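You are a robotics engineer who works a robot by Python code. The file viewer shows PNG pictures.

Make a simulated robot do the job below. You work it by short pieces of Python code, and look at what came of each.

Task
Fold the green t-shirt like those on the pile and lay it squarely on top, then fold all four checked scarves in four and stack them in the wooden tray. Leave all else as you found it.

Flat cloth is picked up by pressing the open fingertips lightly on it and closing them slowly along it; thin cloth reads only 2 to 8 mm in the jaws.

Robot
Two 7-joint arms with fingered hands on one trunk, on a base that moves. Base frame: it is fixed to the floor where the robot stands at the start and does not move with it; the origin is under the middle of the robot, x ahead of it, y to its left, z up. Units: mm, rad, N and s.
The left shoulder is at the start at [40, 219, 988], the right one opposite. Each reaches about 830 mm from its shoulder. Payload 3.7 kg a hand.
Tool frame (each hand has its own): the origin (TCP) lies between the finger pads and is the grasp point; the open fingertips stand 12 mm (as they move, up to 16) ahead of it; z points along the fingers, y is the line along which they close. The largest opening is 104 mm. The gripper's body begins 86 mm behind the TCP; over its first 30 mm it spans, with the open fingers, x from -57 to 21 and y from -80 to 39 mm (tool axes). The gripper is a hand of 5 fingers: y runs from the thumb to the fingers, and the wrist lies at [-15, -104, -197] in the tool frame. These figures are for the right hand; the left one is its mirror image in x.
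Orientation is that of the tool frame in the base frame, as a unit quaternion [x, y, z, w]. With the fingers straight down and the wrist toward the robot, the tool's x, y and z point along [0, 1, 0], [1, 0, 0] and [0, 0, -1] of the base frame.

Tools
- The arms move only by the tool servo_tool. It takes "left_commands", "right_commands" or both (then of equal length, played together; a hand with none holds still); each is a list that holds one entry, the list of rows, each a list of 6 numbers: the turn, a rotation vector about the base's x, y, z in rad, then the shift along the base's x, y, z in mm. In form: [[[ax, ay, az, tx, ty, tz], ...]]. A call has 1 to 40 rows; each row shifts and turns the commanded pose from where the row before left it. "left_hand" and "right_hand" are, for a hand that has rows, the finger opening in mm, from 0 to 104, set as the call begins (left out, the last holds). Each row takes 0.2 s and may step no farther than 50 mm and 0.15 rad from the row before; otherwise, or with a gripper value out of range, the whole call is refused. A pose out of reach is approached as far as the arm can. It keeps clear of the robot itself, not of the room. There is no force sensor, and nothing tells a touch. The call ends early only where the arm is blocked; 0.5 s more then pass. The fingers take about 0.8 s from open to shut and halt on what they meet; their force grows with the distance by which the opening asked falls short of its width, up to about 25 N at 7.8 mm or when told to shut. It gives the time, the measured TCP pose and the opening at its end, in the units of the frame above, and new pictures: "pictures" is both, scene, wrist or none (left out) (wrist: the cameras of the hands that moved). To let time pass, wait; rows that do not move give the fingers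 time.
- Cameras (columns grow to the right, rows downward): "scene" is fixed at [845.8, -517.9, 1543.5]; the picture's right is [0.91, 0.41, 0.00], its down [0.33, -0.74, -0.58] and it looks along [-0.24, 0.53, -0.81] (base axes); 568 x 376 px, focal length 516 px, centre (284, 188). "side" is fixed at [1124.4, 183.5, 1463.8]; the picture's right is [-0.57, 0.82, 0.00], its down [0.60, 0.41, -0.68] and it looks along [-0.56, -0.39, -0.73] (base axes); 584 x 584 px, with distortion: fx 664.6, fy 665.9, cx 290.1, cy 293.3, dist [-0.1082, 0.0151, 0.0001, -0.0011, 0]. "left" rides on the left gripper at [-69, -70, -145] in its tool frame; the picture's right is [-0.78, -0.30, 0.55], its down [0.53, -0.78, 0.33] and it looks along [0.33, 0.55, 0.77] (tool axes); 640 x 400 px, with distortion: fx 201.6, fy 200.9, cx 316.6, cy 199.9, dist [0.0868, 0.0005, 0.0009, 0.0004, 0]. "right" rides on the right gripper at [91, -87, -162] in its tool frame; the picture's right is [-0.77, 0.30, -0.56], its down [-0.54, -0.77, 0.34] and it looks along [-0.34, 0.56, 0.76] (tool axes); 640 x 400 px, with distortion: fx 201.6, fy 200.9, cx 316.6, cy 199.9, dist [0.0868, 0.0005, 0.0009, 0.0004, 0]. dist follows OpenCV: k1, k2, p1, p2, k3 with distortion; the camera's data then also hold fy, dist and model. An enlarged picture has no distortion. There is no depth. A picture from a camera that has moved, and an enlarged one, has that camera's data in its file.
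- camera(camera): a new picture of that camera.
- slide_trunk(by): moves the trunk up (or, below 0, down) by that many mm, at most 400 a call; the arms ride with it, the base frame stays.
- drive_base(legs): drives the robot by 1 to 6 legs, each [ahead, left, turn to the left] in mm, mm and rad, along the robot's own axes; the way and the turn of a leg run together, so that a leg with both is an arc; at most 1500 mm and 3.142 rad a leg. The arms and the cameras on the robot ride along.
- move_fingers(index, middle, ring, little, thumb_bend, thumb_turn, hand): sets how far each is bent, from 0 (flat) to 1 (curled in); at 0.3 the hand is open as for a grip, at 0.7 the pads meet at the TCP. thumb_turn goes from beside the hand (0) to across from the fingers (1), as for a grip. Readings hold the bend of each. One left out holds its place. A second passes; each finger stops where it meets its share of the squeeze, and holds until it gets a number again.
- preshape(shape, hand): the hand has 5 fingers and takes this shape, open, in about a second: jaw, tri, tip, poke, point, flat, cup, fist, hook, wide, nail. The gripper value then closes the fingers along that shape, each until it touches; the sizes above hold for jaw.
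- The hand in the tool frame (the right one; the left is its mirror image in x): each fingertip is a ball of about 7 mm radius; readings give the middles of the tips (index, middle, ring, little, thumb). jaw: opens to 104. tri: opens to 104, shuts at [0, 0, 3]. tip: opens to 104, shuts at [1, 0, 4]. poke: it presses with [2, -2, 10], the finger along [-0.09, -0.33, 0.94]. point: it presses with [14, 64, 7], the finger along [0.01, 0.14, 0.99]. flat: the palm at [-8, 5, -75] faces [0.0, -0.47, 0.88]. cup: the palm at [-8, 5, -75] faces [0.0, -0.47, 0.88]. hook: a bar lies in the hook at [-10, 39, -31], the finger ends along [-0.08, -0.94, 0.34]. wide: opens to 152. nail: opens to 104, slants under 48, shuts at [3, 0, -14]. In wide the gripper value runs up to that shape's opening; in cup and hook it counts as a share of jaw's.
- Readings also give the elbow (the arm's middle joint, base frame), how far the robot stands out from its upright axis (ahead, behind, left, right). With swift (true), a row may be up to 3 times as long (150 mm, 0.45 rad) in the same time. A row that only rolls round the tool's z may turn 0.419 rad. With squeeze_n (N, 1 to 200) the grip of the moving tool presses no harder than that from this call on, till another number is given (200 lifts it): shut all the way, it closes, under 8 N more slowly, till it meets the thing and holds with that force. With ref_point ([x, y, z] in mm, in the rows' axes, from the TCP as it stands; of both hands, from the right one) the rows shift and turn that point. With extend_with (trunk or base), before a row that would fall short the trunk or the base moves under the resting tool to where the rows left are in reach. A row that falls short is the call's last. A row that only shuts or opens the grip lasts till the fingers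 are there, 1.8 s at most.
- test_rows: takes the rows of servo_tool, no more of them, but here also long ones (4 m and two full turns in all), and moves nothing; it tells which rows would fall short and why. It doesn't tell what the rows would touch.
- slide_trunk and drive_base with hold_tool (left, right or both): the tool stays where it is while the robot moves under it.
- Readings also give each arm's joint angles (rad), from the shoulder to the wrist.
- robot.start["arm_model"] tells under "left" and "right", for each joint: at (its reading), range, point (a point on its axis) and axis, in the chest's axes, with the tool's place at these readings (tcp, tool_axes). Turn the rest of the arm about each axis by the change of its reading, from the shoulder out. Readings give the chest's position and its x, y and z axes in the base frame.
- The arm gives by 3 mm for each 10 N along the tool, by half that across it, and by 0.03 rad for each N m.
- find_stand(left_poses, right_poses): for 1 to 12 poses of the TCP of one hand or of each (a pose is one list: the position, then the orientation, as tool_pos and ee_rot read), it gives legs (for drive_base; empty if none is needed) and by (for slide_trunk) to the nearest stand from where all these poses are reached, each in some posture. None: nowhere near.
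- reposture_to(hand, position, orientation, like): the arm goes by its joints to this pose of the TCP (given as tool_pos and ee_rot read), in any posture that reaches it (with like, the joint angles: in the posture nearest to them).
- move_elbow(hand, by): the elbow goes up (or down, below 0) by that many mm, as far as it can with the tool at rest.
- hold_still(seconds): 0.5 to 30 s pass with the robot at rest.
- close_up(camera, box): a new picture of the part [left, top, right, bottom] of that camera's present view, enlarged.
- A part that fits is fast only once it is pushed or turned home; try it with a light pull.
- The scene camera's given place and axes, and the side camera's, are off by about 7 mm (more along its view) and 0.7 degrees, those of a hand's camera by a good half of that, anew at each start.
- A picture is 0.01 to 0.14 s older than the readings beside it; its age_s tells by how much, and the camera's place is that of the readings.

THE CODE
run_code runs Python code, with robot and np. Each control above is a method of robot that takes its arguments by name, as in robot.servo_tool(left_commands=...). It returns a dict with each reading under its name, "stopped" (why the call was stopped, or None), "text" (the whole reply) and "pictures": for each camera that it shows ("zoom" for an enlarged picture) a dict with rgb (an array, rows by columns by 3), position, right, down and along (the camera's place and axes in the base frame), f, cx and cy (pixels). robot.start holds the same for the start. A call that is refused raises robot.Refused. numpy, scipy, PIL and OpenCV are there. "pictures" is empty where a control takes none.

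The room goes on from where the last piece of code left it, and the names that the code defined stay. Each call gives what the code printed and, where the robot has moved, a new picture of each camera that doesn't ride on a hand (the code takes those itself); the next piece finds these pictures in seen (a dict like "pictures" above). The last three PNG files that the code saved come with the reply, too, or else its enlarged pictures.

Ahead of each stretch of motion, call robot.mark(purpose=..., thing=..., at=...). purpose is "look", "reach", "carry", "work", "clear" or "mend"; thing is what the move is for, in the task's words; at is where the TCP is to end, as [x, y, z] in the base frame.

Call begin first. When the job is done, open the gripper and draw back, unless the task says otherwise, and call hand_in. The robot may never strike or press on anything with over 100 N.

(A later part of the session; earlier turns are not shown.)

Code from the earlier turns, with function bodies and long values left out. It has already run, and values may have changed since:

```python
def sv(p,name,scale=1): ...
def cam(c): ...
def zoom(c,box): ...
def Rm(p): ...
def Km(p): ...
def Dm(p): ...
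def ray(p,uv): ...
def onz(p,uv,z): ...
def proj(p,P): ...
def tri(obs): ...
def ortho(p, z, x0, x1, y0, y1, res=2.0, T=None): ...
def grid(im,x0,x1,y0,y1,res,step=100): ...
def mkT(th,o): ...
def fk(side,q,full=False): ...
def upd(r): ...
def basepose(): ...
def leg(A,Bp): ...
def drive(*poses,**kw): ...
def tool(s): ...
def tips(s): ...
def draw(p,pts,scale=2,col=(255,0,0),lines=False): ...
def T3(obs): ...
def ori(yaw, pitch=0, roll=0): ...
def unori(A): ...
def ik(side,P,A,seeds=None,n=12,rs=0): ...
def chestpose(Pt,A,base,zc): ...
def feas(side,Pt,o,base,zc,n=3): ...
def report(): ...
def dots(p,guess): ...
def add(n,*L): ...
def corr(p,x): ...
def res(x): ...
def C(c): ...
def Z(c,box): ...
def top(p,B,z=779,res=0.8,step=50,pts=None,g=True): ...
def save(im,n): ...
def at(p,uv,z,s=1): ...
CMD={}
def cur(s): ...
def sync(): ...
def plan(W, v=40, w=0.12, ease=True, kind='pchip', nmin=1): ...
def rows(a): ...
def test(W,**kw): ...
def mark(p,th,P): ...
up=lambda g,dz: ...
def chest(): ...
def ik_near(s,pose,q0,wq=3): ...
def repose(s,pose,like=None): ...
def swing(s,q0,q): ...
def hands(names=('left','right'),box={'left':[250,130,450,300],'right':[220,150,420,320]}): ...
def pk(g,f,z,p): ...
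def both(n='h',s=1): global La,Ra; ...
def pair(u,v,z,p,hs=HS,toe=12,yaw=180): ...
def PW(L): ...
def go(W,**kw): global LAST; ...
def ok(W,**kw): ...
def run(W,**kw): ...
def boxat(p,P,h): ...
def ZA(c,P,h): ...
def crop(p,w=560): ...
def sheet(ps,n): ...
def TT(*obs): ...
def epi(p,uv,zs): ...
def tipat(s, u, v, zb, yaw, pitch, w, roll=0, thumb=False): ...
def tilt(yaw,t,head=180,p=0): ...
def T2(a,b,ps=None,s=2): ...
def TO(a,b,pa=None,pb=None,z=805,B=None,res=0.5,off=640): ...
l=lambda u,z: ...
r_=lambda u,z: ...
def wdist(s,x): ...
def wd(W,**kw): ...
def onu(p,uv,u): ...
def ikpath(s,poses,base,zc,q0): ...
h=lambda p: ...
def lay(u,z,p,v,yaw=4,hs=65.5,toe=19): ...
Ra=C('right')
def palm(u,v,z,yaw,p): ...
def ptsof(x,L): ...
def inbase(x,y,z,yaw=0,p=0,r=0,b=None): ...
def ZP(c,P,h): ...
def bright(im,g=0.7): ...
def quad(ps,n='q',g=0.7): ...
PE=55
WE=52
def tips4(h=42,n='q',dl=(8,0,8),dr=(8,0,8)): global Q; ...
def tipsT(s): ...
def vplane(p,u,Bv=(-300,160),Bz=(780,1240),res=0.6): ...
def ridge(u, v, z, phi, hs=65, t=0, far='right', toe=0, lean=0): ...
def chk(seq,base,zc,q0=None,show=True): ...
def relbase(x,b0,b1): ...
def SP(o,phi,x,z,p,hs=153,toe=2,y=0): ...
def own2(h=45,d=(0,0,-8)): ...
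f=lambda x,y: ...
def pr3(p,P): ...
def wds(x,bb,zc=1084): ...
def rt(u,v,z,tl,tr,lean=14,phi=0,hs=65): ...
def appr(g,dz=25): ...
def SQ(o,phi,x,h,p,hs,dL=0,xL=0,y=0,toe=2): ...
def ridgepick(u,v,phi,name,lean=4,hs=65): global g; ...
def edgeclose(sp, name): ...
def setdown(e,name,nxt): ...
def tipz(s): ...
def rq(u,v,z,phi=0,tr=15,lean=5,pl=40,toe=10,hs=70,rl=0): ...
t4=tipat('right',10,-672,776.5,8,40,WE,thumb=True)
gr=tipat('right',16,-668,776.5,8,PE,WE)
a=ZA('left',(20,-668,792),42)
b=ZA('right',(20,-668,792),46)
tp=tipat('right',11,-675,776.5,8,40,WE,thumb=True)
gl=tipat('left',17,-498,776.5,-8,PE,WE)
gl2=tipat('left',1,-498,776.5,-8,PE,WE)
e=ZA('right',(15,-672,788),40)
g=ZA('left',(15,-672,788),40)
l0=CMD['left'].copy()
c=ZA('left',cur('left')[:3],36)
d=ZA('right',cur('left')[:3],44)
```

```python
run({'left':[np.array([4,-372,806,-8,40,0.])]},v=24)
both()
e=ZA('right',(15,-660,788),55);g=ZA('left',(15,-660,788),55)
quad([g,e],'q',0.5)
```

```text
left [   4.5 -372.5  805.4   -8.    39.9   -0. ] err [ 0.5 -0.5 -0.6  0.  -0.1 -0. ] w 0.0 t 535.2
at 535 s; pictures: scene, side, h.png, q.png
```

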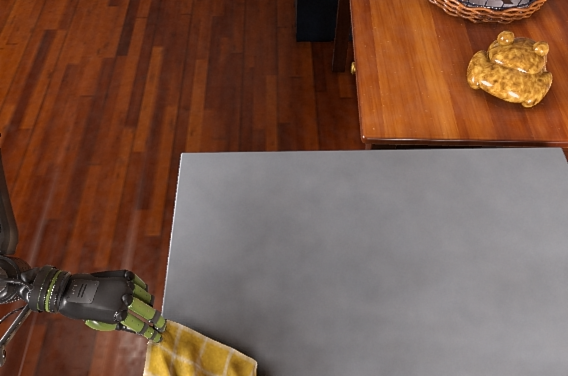

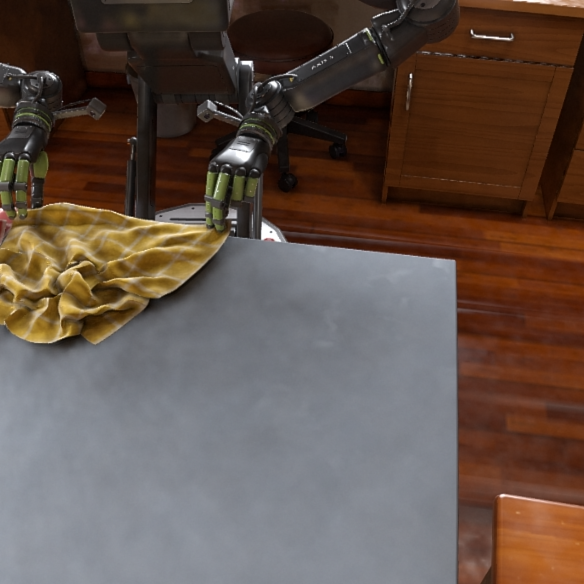

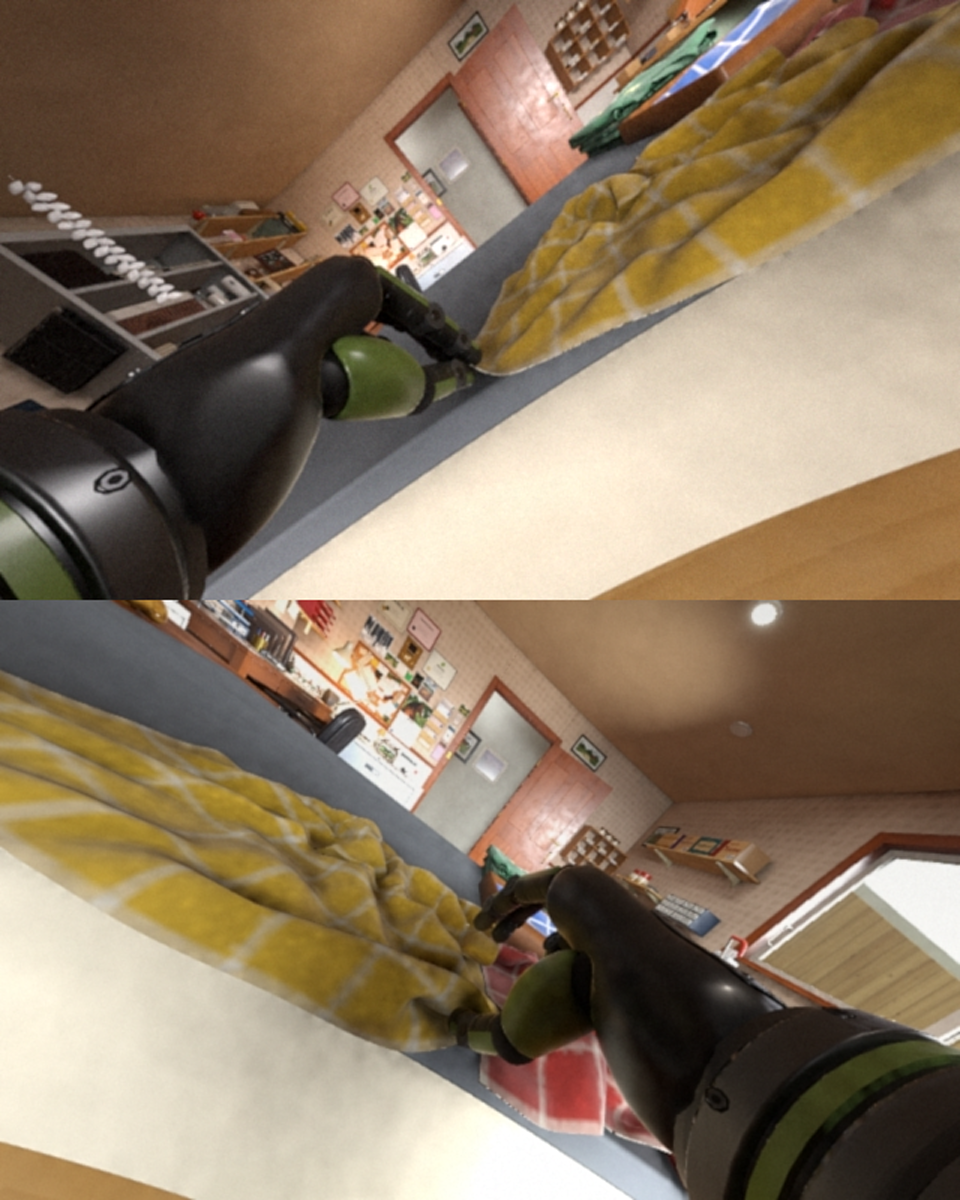

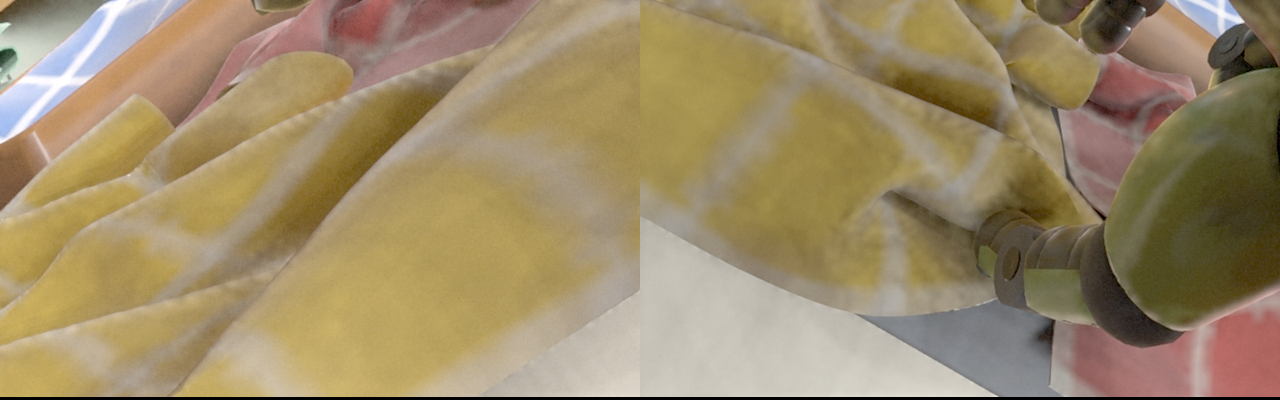

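```python
tp2=tipat('right',12,-652,776.5,8,40,WE,thumb=True)
run({'left':[np.array([8,-337,802,-8,40,0.])],'right':[tp2]},v=12,ease=False)
e=ZA('right',(15,-645,785),50);g=ZA('left',(15,-620,788),80)
quad([g,e],'q',0.5)
save(bright(top(e,(-40,80,-710,-560),z=779.5,res=0.2,step=20),0.55),'t1')
```

```text
left [   8.9 -338.4  801.4   -8.1   40.    -0. ] err [ 0.9 -1.4 -0.6 -0.1 -0.  -0. ] w 0.0 t 537.1
right [  36.4 -648.8  810.4    8.1   40.     0. ] err [ 0.9 -0.1  2.6  0.1 -0.   0. ] w 52.5 t 537.1
at 538 s; pictures: scene, side, q.png, t1.png
```

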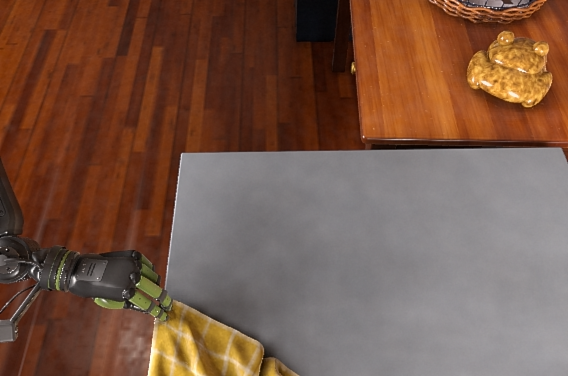

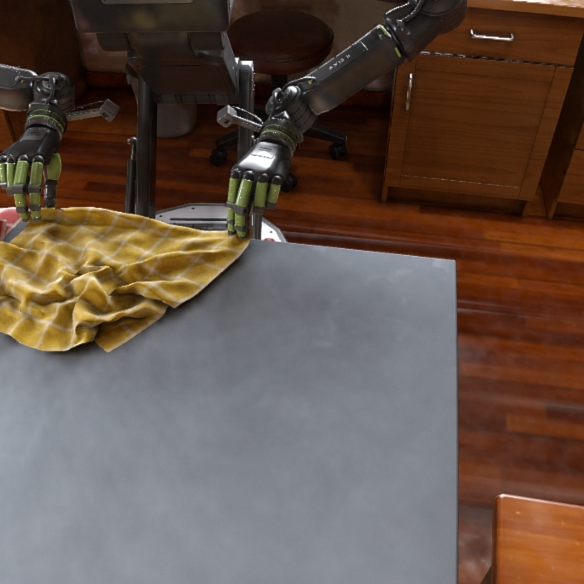

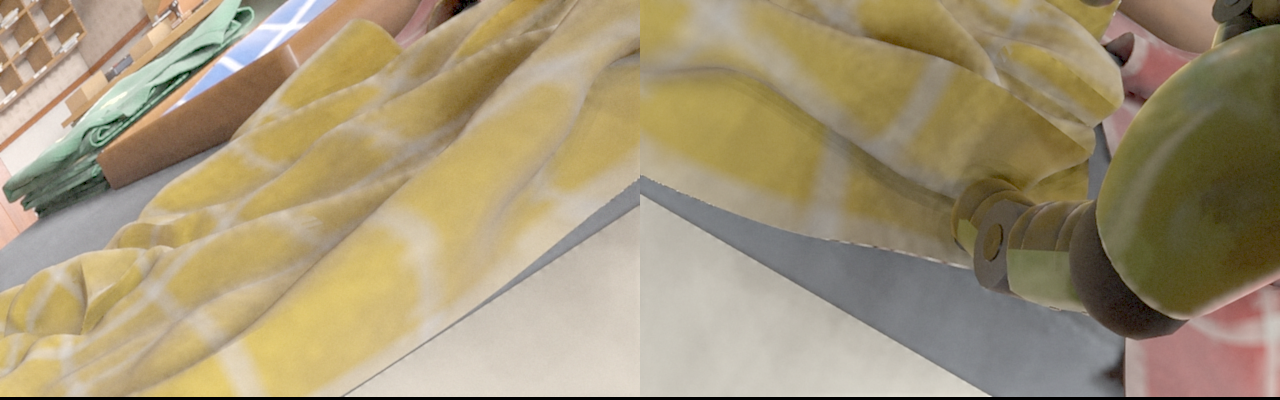

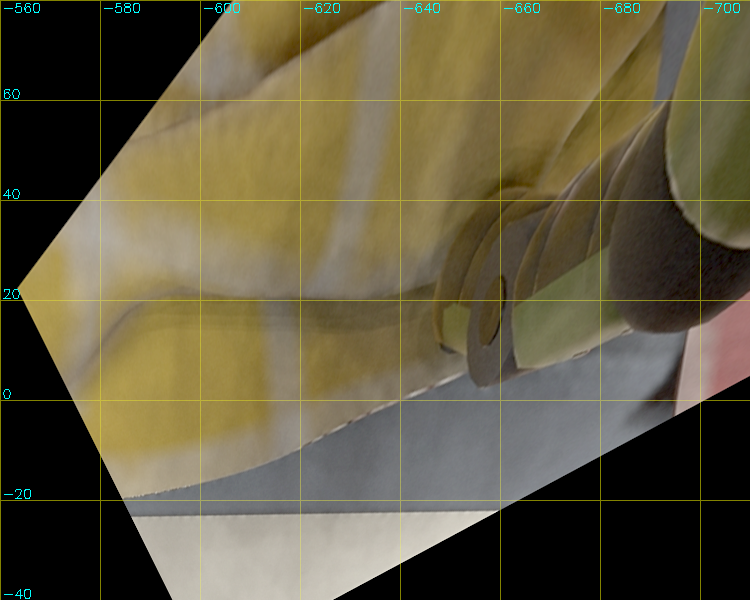

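```python
tp3=tipat('right',5,-652,776.5,8,40,WE,thumb=True)
run({'right':[tp3]},v=8,ease=False)
gr=tipat('right',10,-639,776.5,8,PE,WE)
mark('reach','yellow checked scarf',gr)
run({'right':[tp3+[-5,-2,12,0,0,0],gr+[-4,-4,56,0,-9,0],gr+[-6,0,34,0,-6,0]]},v=18)
e=ZA('right',(10,-640,785),46);g=ZA('left',(10,-620,788),60)
quad([g,e],'q',0.5)
save(bright(top(e,(-40,80,-710,-560),z=779.5,res=0.2,step=20),0.55),'t1')
```

```text
right [  30.2 -649.   810.1    8.    40.1    0.2] err [ 1.7 -0.3  2.3 -0.   0.1  0.2] w 52.1 t 538.2
right [ -16.8 -640.9  792.8    7.8   49.1    0.3] err [ 1.8 -1.3 -0.1 -0.2  0.1  0.3] w 52.5 t 540.5
at 541 s; pictures: scene, side, q.png, t1.png
```

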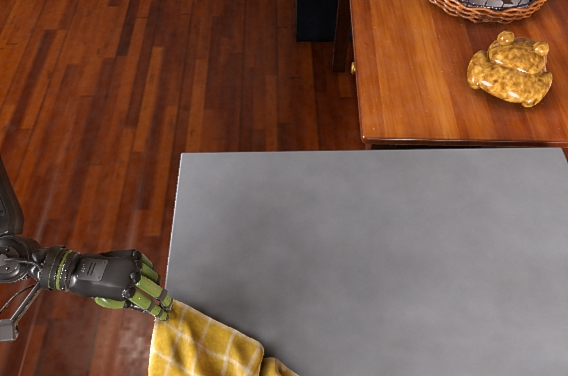

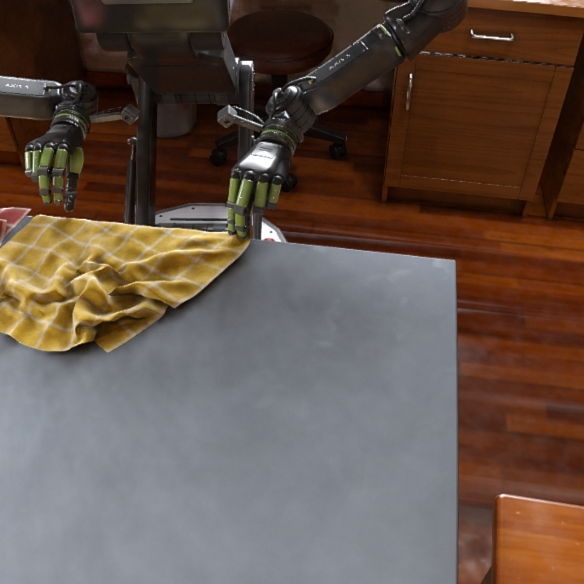

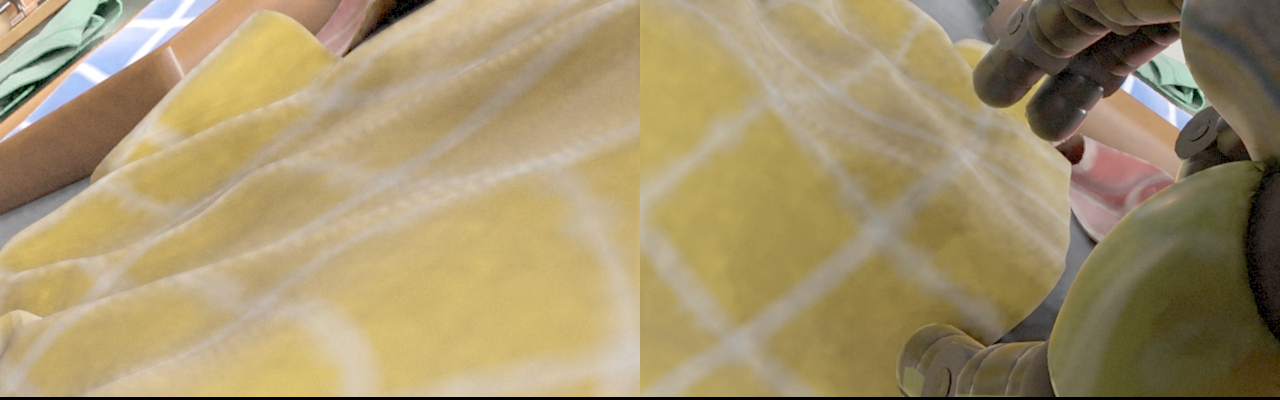

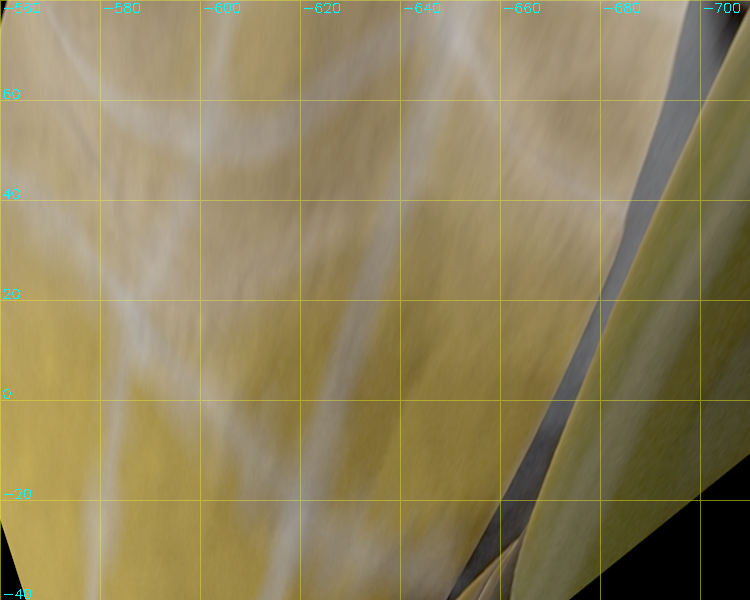

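```python
both()
e=ZA('right',(-5,-620,740),110);g=ZA('left',(-5,-560,740),130)
quad([g,e],'q',0.55)
```

```text
at 541 s; pictures: h.png, q.png
```

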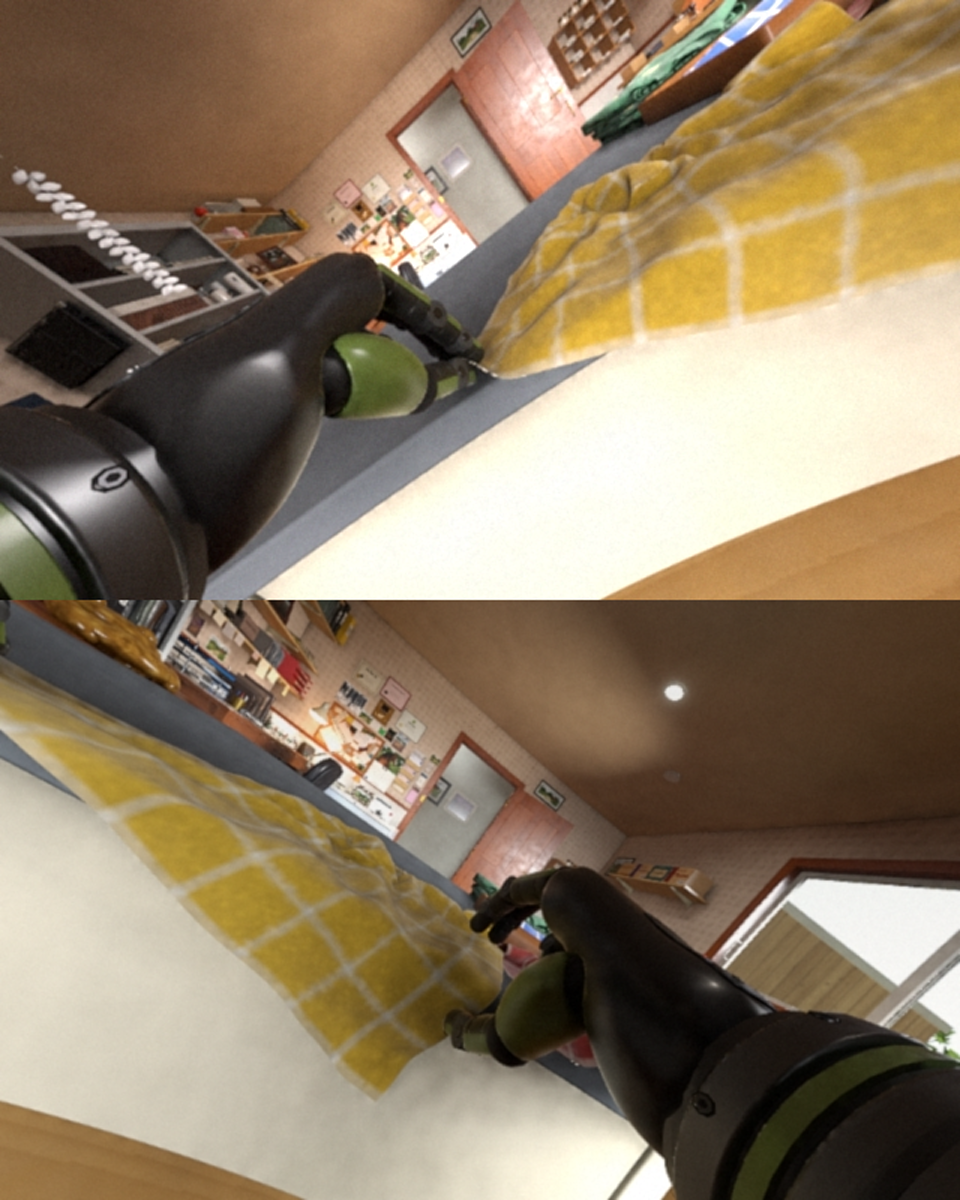

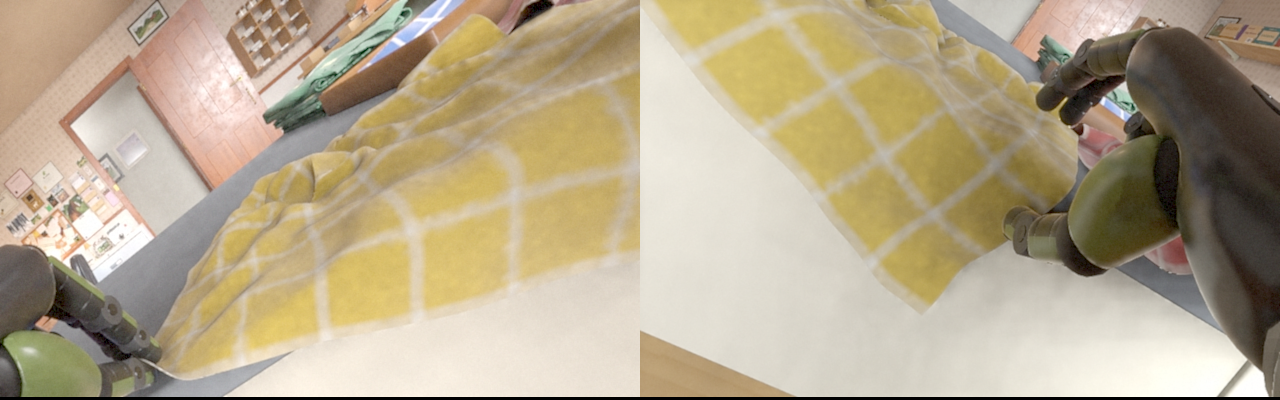

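```python
tq=tipat('right',16,-657,776.5,8,40,WE,thumb=True)
mark('mend','yellow checked scarf',tq+[70,8,0,0,0,0])
run({'right':[tq+[-32,6,22,0,2,0],up(tq,16)]},v=20)
run({'right':[tq]},v=9,ease=False)
run({'right':[tq+[66,8,0,0,0,0]]},v=14,ease=False)
e=ZA('right',(0,-640,770),70);g=ZA('left',(-5,-560,760),130)
quad([g,e],'q',0.55)
save(bright(top(e,(-60,100,-720,-540),z=779.5,res=0.25,step=20),0.55),'t1')
```

```text
right [  41.2 -655.2  823.9    7.8   40.1    0.4] err [ 1.7 -1.5  0.1 -0.2  0.1  0.4] w 52.5 t 543.1
right [  40.4 -654.7  808.4    7.9   40.2    0.2] err [ 0.9 -1.   0.6 -0.1  0.2  0.2] w 50.8 t 544.0
right [ 106.1 -646.3  810.2    7.7   40.     0.3] err [ 0.6 -0.6  2.4 -0.3  0.   0.3] w 52.3 t 545.6
at 546 s; pictures: scene, side, q.png, t1.png
```

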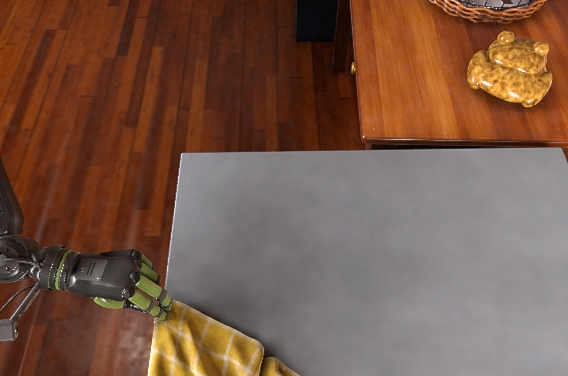

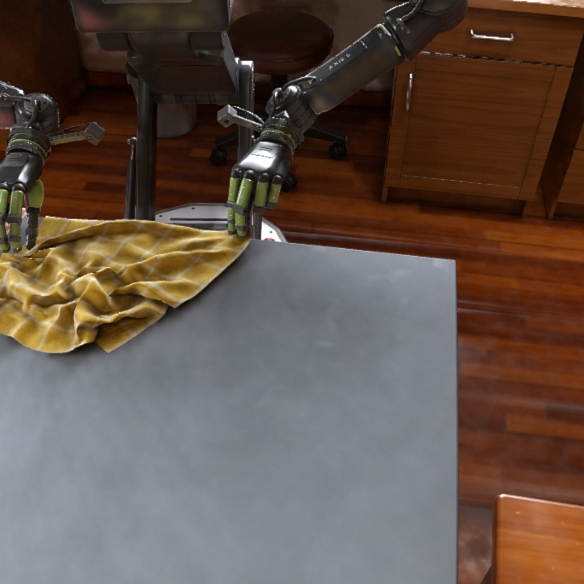

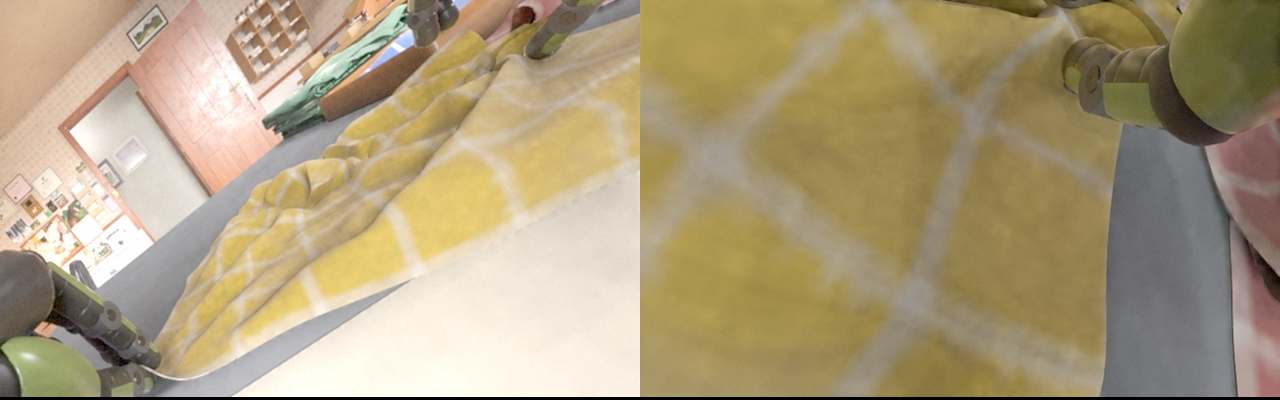

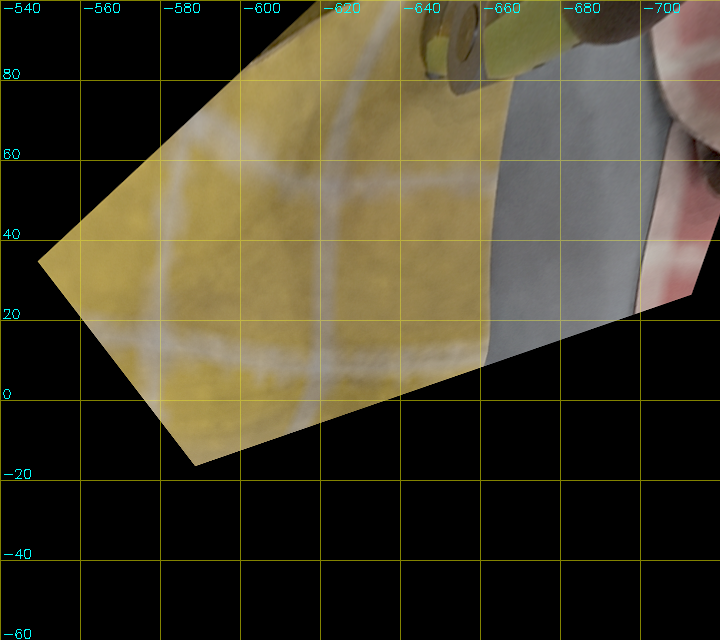

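```python
tq2=tq+[84,8,0,0,0,0]
run({'right':[tq2]},v=12,ease=False)
gr=tipat('right',5,-638,776.5,6,PE,WE)
mark('reach','yellow checked scarf',gr)
run({'right':[tq2+[-6,0,16,0,0,0],gr+[10,-2,66,0,-12,0],gr+[-4,0,36,0,-6,0]]},v=22)
e=ZA('right',(0,-640,778),50);g=ZA('left',(-5,-560,760),130)
quad([g,e],'q',0.55)
save(bright(top(e,(-60,100,-720,-540),z=779.5,res=0.25,step=20),0.55),'t1')
```

```text
right [ 124.5 -646.   810.2    7.7   40.1    0.4] err [ 1.  -0.3  2.4 -0.3  0.1  0.4] w 52.7 t 547.0
right [ -20.6 -639.   794.4    5.8   49.1    0.2] err [ 1.  -1.2 -0.5 -0.2  0.1  0.2] w 52.5 t 549.5
at 550 s; pictures: scene, side, q.png, t1.png
```

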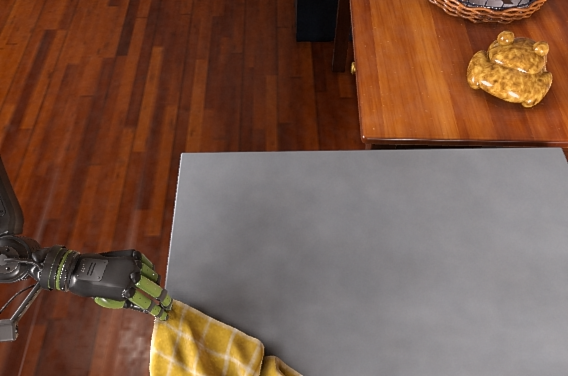

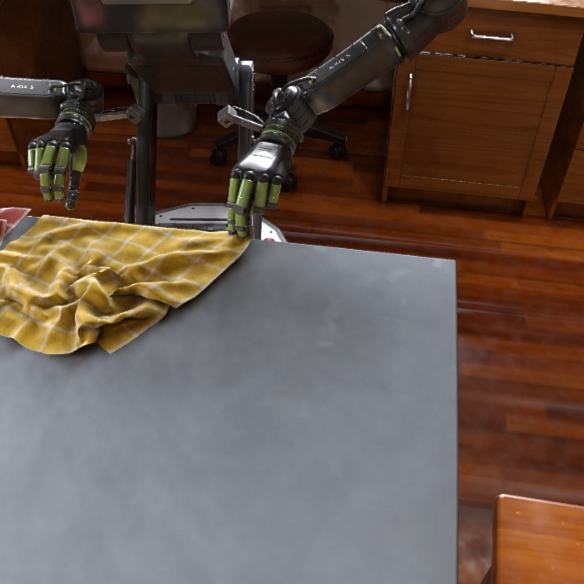

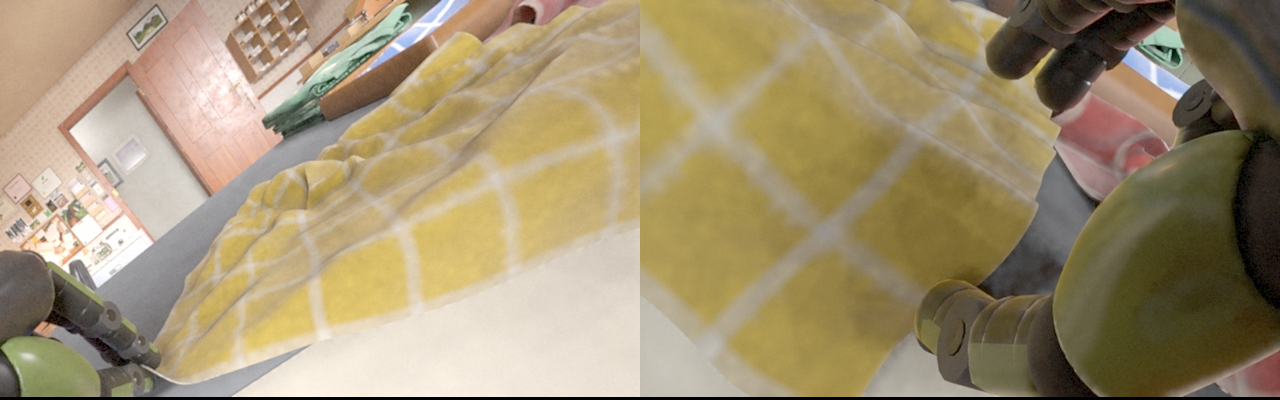

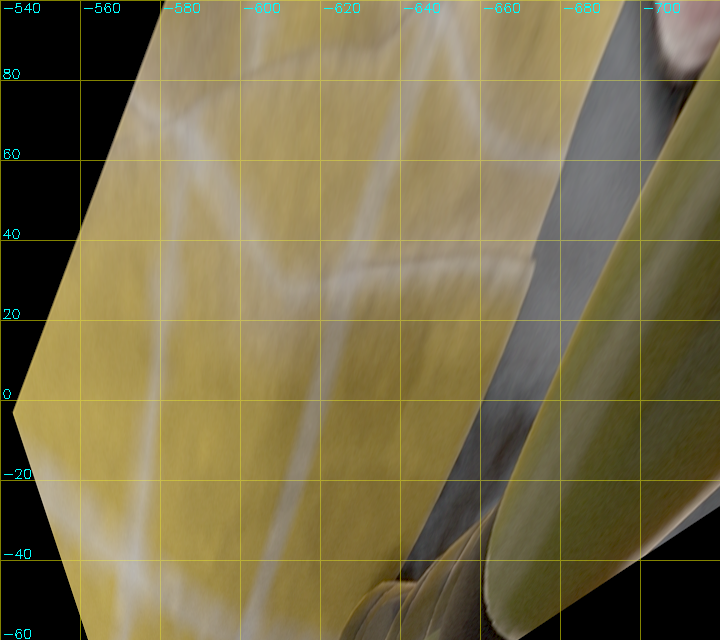

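```python
tq=tipat('right',13,-645,776.5,8,40,WE,thumb=True)
mark('mend','yellow checked scarf',tq+[80,3,0,0,0,0])
run({'right':[tq+[-32,2,22,0,2,0],up(tq,16)]},v=20)
run({'right':[tq]},v=9,ease=False)
run({'right':[tq+[82,0,0,0,0,0]],'left':[np.array([62,-344,822,-8,36,0.])]},v=14,ease=False)
both()
S=ZA('side',(50,-520,780),150)
save(np.hstack([bright(top(S,(-60,260,-720,-300),z=781,res=0.6,step=50),0.7),bright(top(Ra,(-60,260,-720,-500),z=779.5,res=0.6,step=20),0.6)]),'t1')
```

```text
right [  37.6 -642.2  823.1    7.9   40.1    0.2] err [ 1.1 -0.5 -0.7 -0.1  0.1  0.2] w 52.5 t 551.5
right [  36.5 -641.3  808.4    7.9   40.2    0.2] err [ 0.   0.4  0.6 -0.1  0.2  0.2] w 50.4 t 552.3
right [ 118.7 -641.6  810.5    7.7   40.1    0.4] err [ 0.2  0.1  2.7 -0.3  0.1  0.4] w 52.9 t 554.3
left [  62.9 -344.9  821.8   -7.9   36.    -0.3] err [ 0.9 -0.9 -0.2  0.1 -0.  -0.3] w 0.0 t 554.3
at 554 s; pictures: scene, side, h.png, t1.png
```

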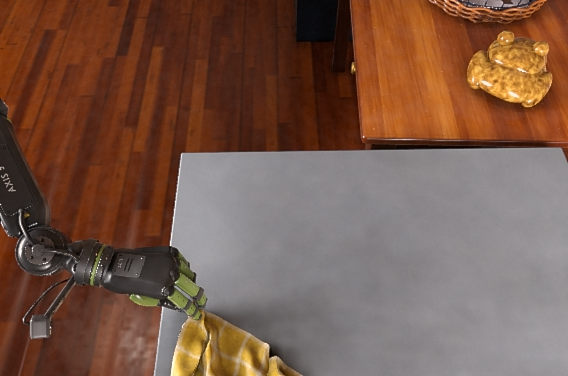

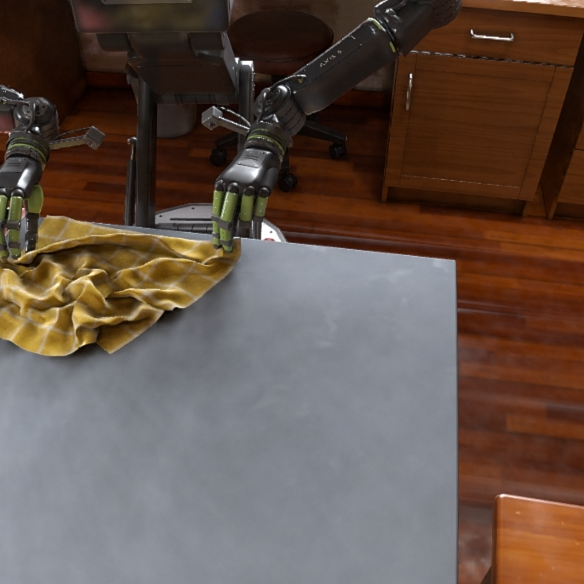

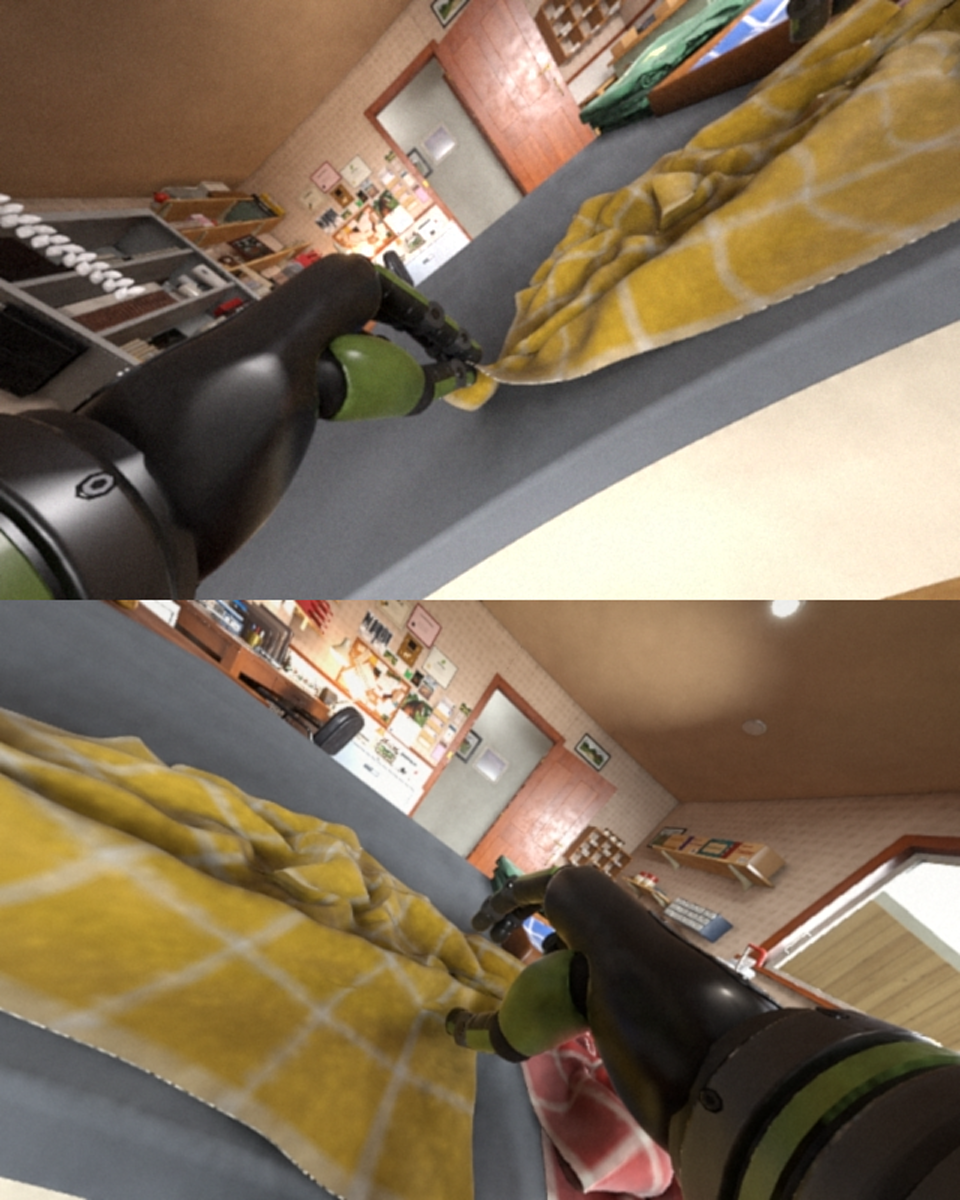

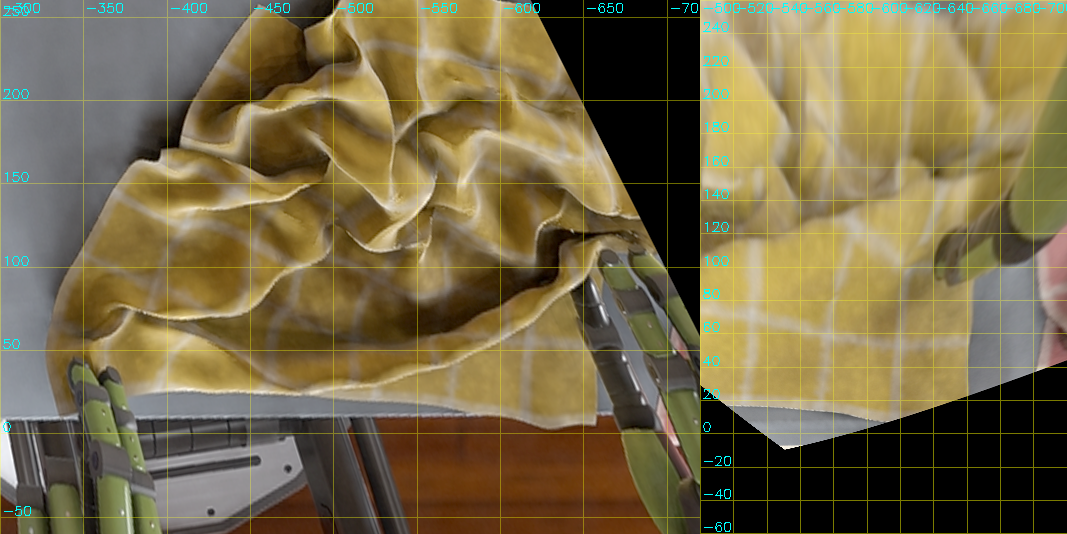

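```python
gr=tipat('right',20,-633,776.5,6,PE,WE)
mark('reach','yellow checked scarf',gr)
t_=CMD['right'].copy()
run({'right':[t_+[-5,0,16,0,0,0],gr+[8,-2,68,0,-12,0],gr+[-3,0,38,0,-6,0]]},v=22)
e=ZA('right',(10,-635,778),50);g=ZA('left',(20,-560,780),130)
quad([g,e],'q',0.55)
S=ZA('side',(30,-600,780),70)
save(np.hstack([bright(top(p,(-50,100,-700,-550),z=779.5,res=0.25,step=20),0.6) for p in (S,e)]),'t1')
```

```text
right [  -4.6 -633.9  796.     5.7   48.8    0.4] err [ 1.  -1.  -0.9 -0.3 -0.2  0.4] w 52.5 t 557.1
at 557 s; pictures: scene, side, q.png, t1.png
```

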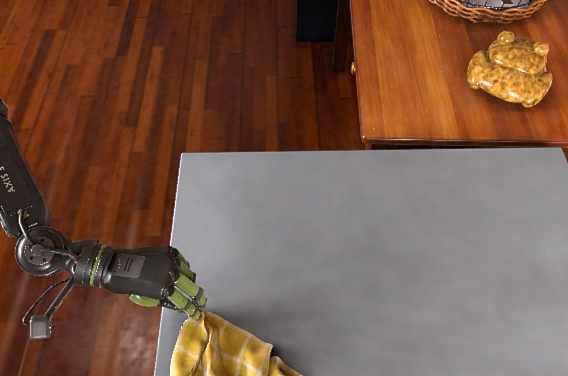

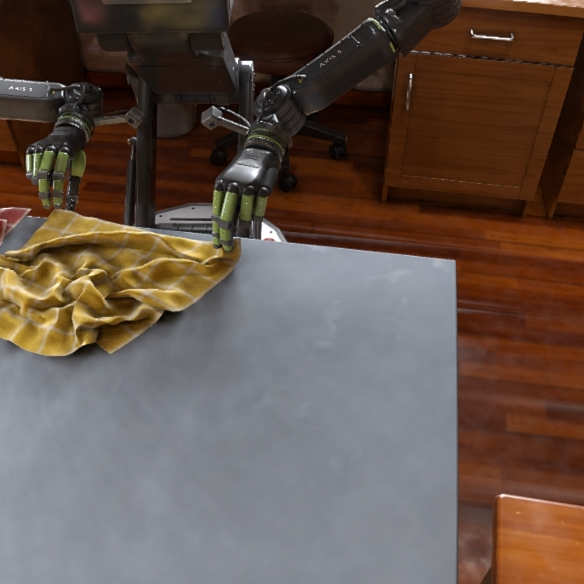

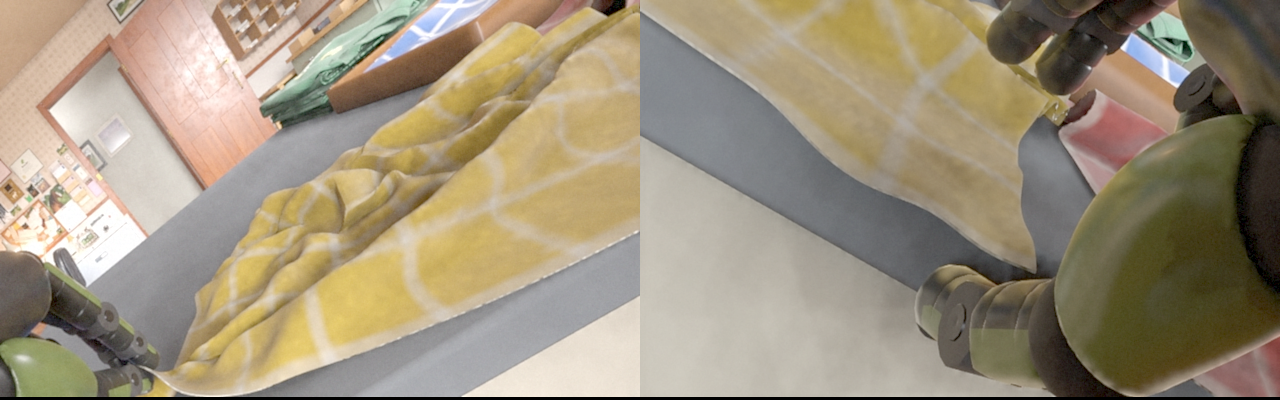

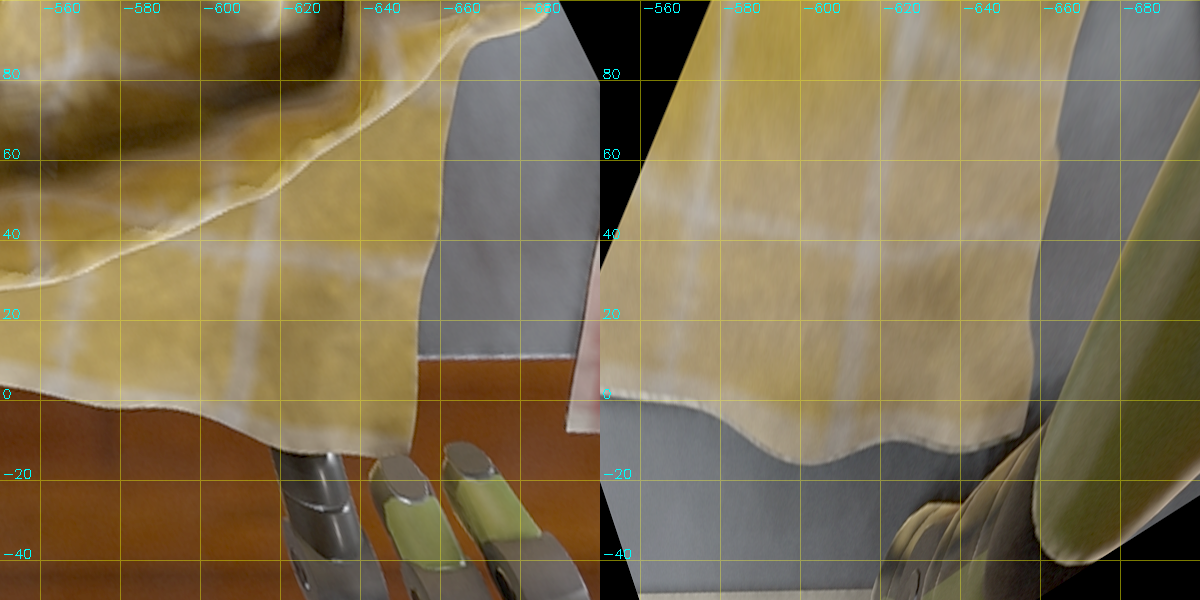

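```python
gr=tipat('right',9,-632,776.5,8,PE,WE)
run({'right':[up(gr,16)]},v=14)
run({'right':[gr]},v=9,ease=False)
run({'right':[tipat('right',1,-632,776.5,8,PE,WE)]},v=8,ease=False)
e=ZA('right',(0,-632,775),40);S=ZA('side',(0,-632,780),45)
quad([e,S],'q',0.55)
```

```text
right [ -12.  -633.7  773.9    7.9   55.1    0.3] err [ 1.7 -1.1 -1.  -0.1  0.1  0.3] w 52.5 t 557.9
right [ -12.4 -633.5  759.1    7.8   55.2    0.6] err [ 1.2 -0.9  0.2 -0.2  0.2  0.6] w 53.3 t 558.8
right [ -20.2 -634.   758.8    7.9   55.1    0.3] err [ 1.4 -1.4 -0.1 -0.1  0.1  0.3] w 52.7 t 559.4
at 559 s; pictures: scene, side, q.png
```

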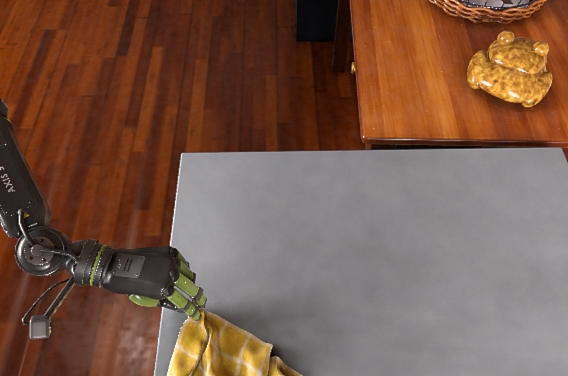

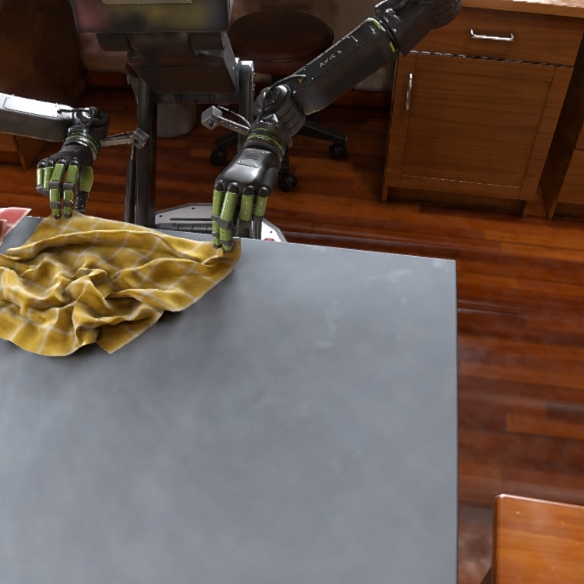

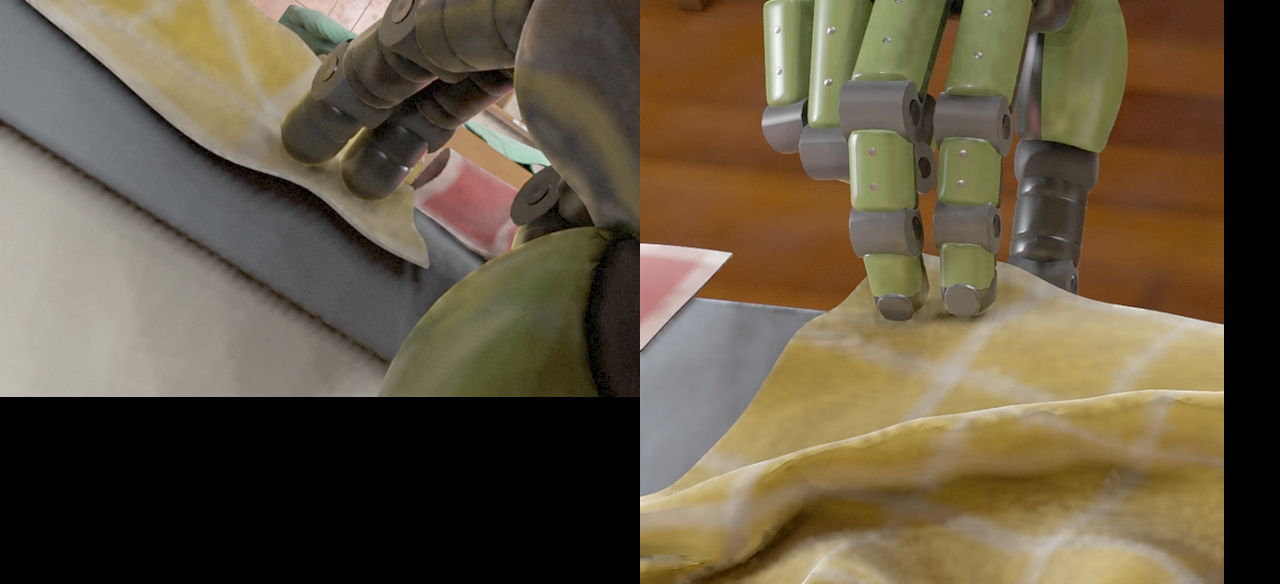

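```python
edgeclose({'right':(-632,8)},'yellow')
mark('work','yellow checked scarf',(40,-628,860))
run({'right':[np.array([6,-632,812,8,44,0.]),np.array([35,-625,860,8,34,0.])],'left':[np.array([56,-338,838,-8,35,0.]),np.array([45,-330,863,-8,34,0.])]},grip=0,sq=10,v=22)
tips4(40,dl=(4,0,0),dr=(4,0,0))
```

```text
right [ -12.  -632.5  771.8    7.9   55.     0.5] err [ 1.1 -1.  -0.3 -0.1  0.   0.5] w 24.1 t 560.5
right [  -8.9 -632.5  786.8    7.9   55.     0.5] err [ 1.6 -1.1 -0.2 -0.1  0.   0.5] w 0.0 t 562.1
right [  36.3 -625.4  860.1    7.8   34.1    0.3] err [ 1.3 -0.4  0.1 -0.2  0.1  0.3] w 0.0 t 564.5
left [  45.8 -330.1  861.7   -7.8   34.    -0.1] err [ 0.8 -0.1 -1.3  0.2  0.  -0.1] w 0.0 t 564.5
at 565 s; pictures: scene, side, q.png
```

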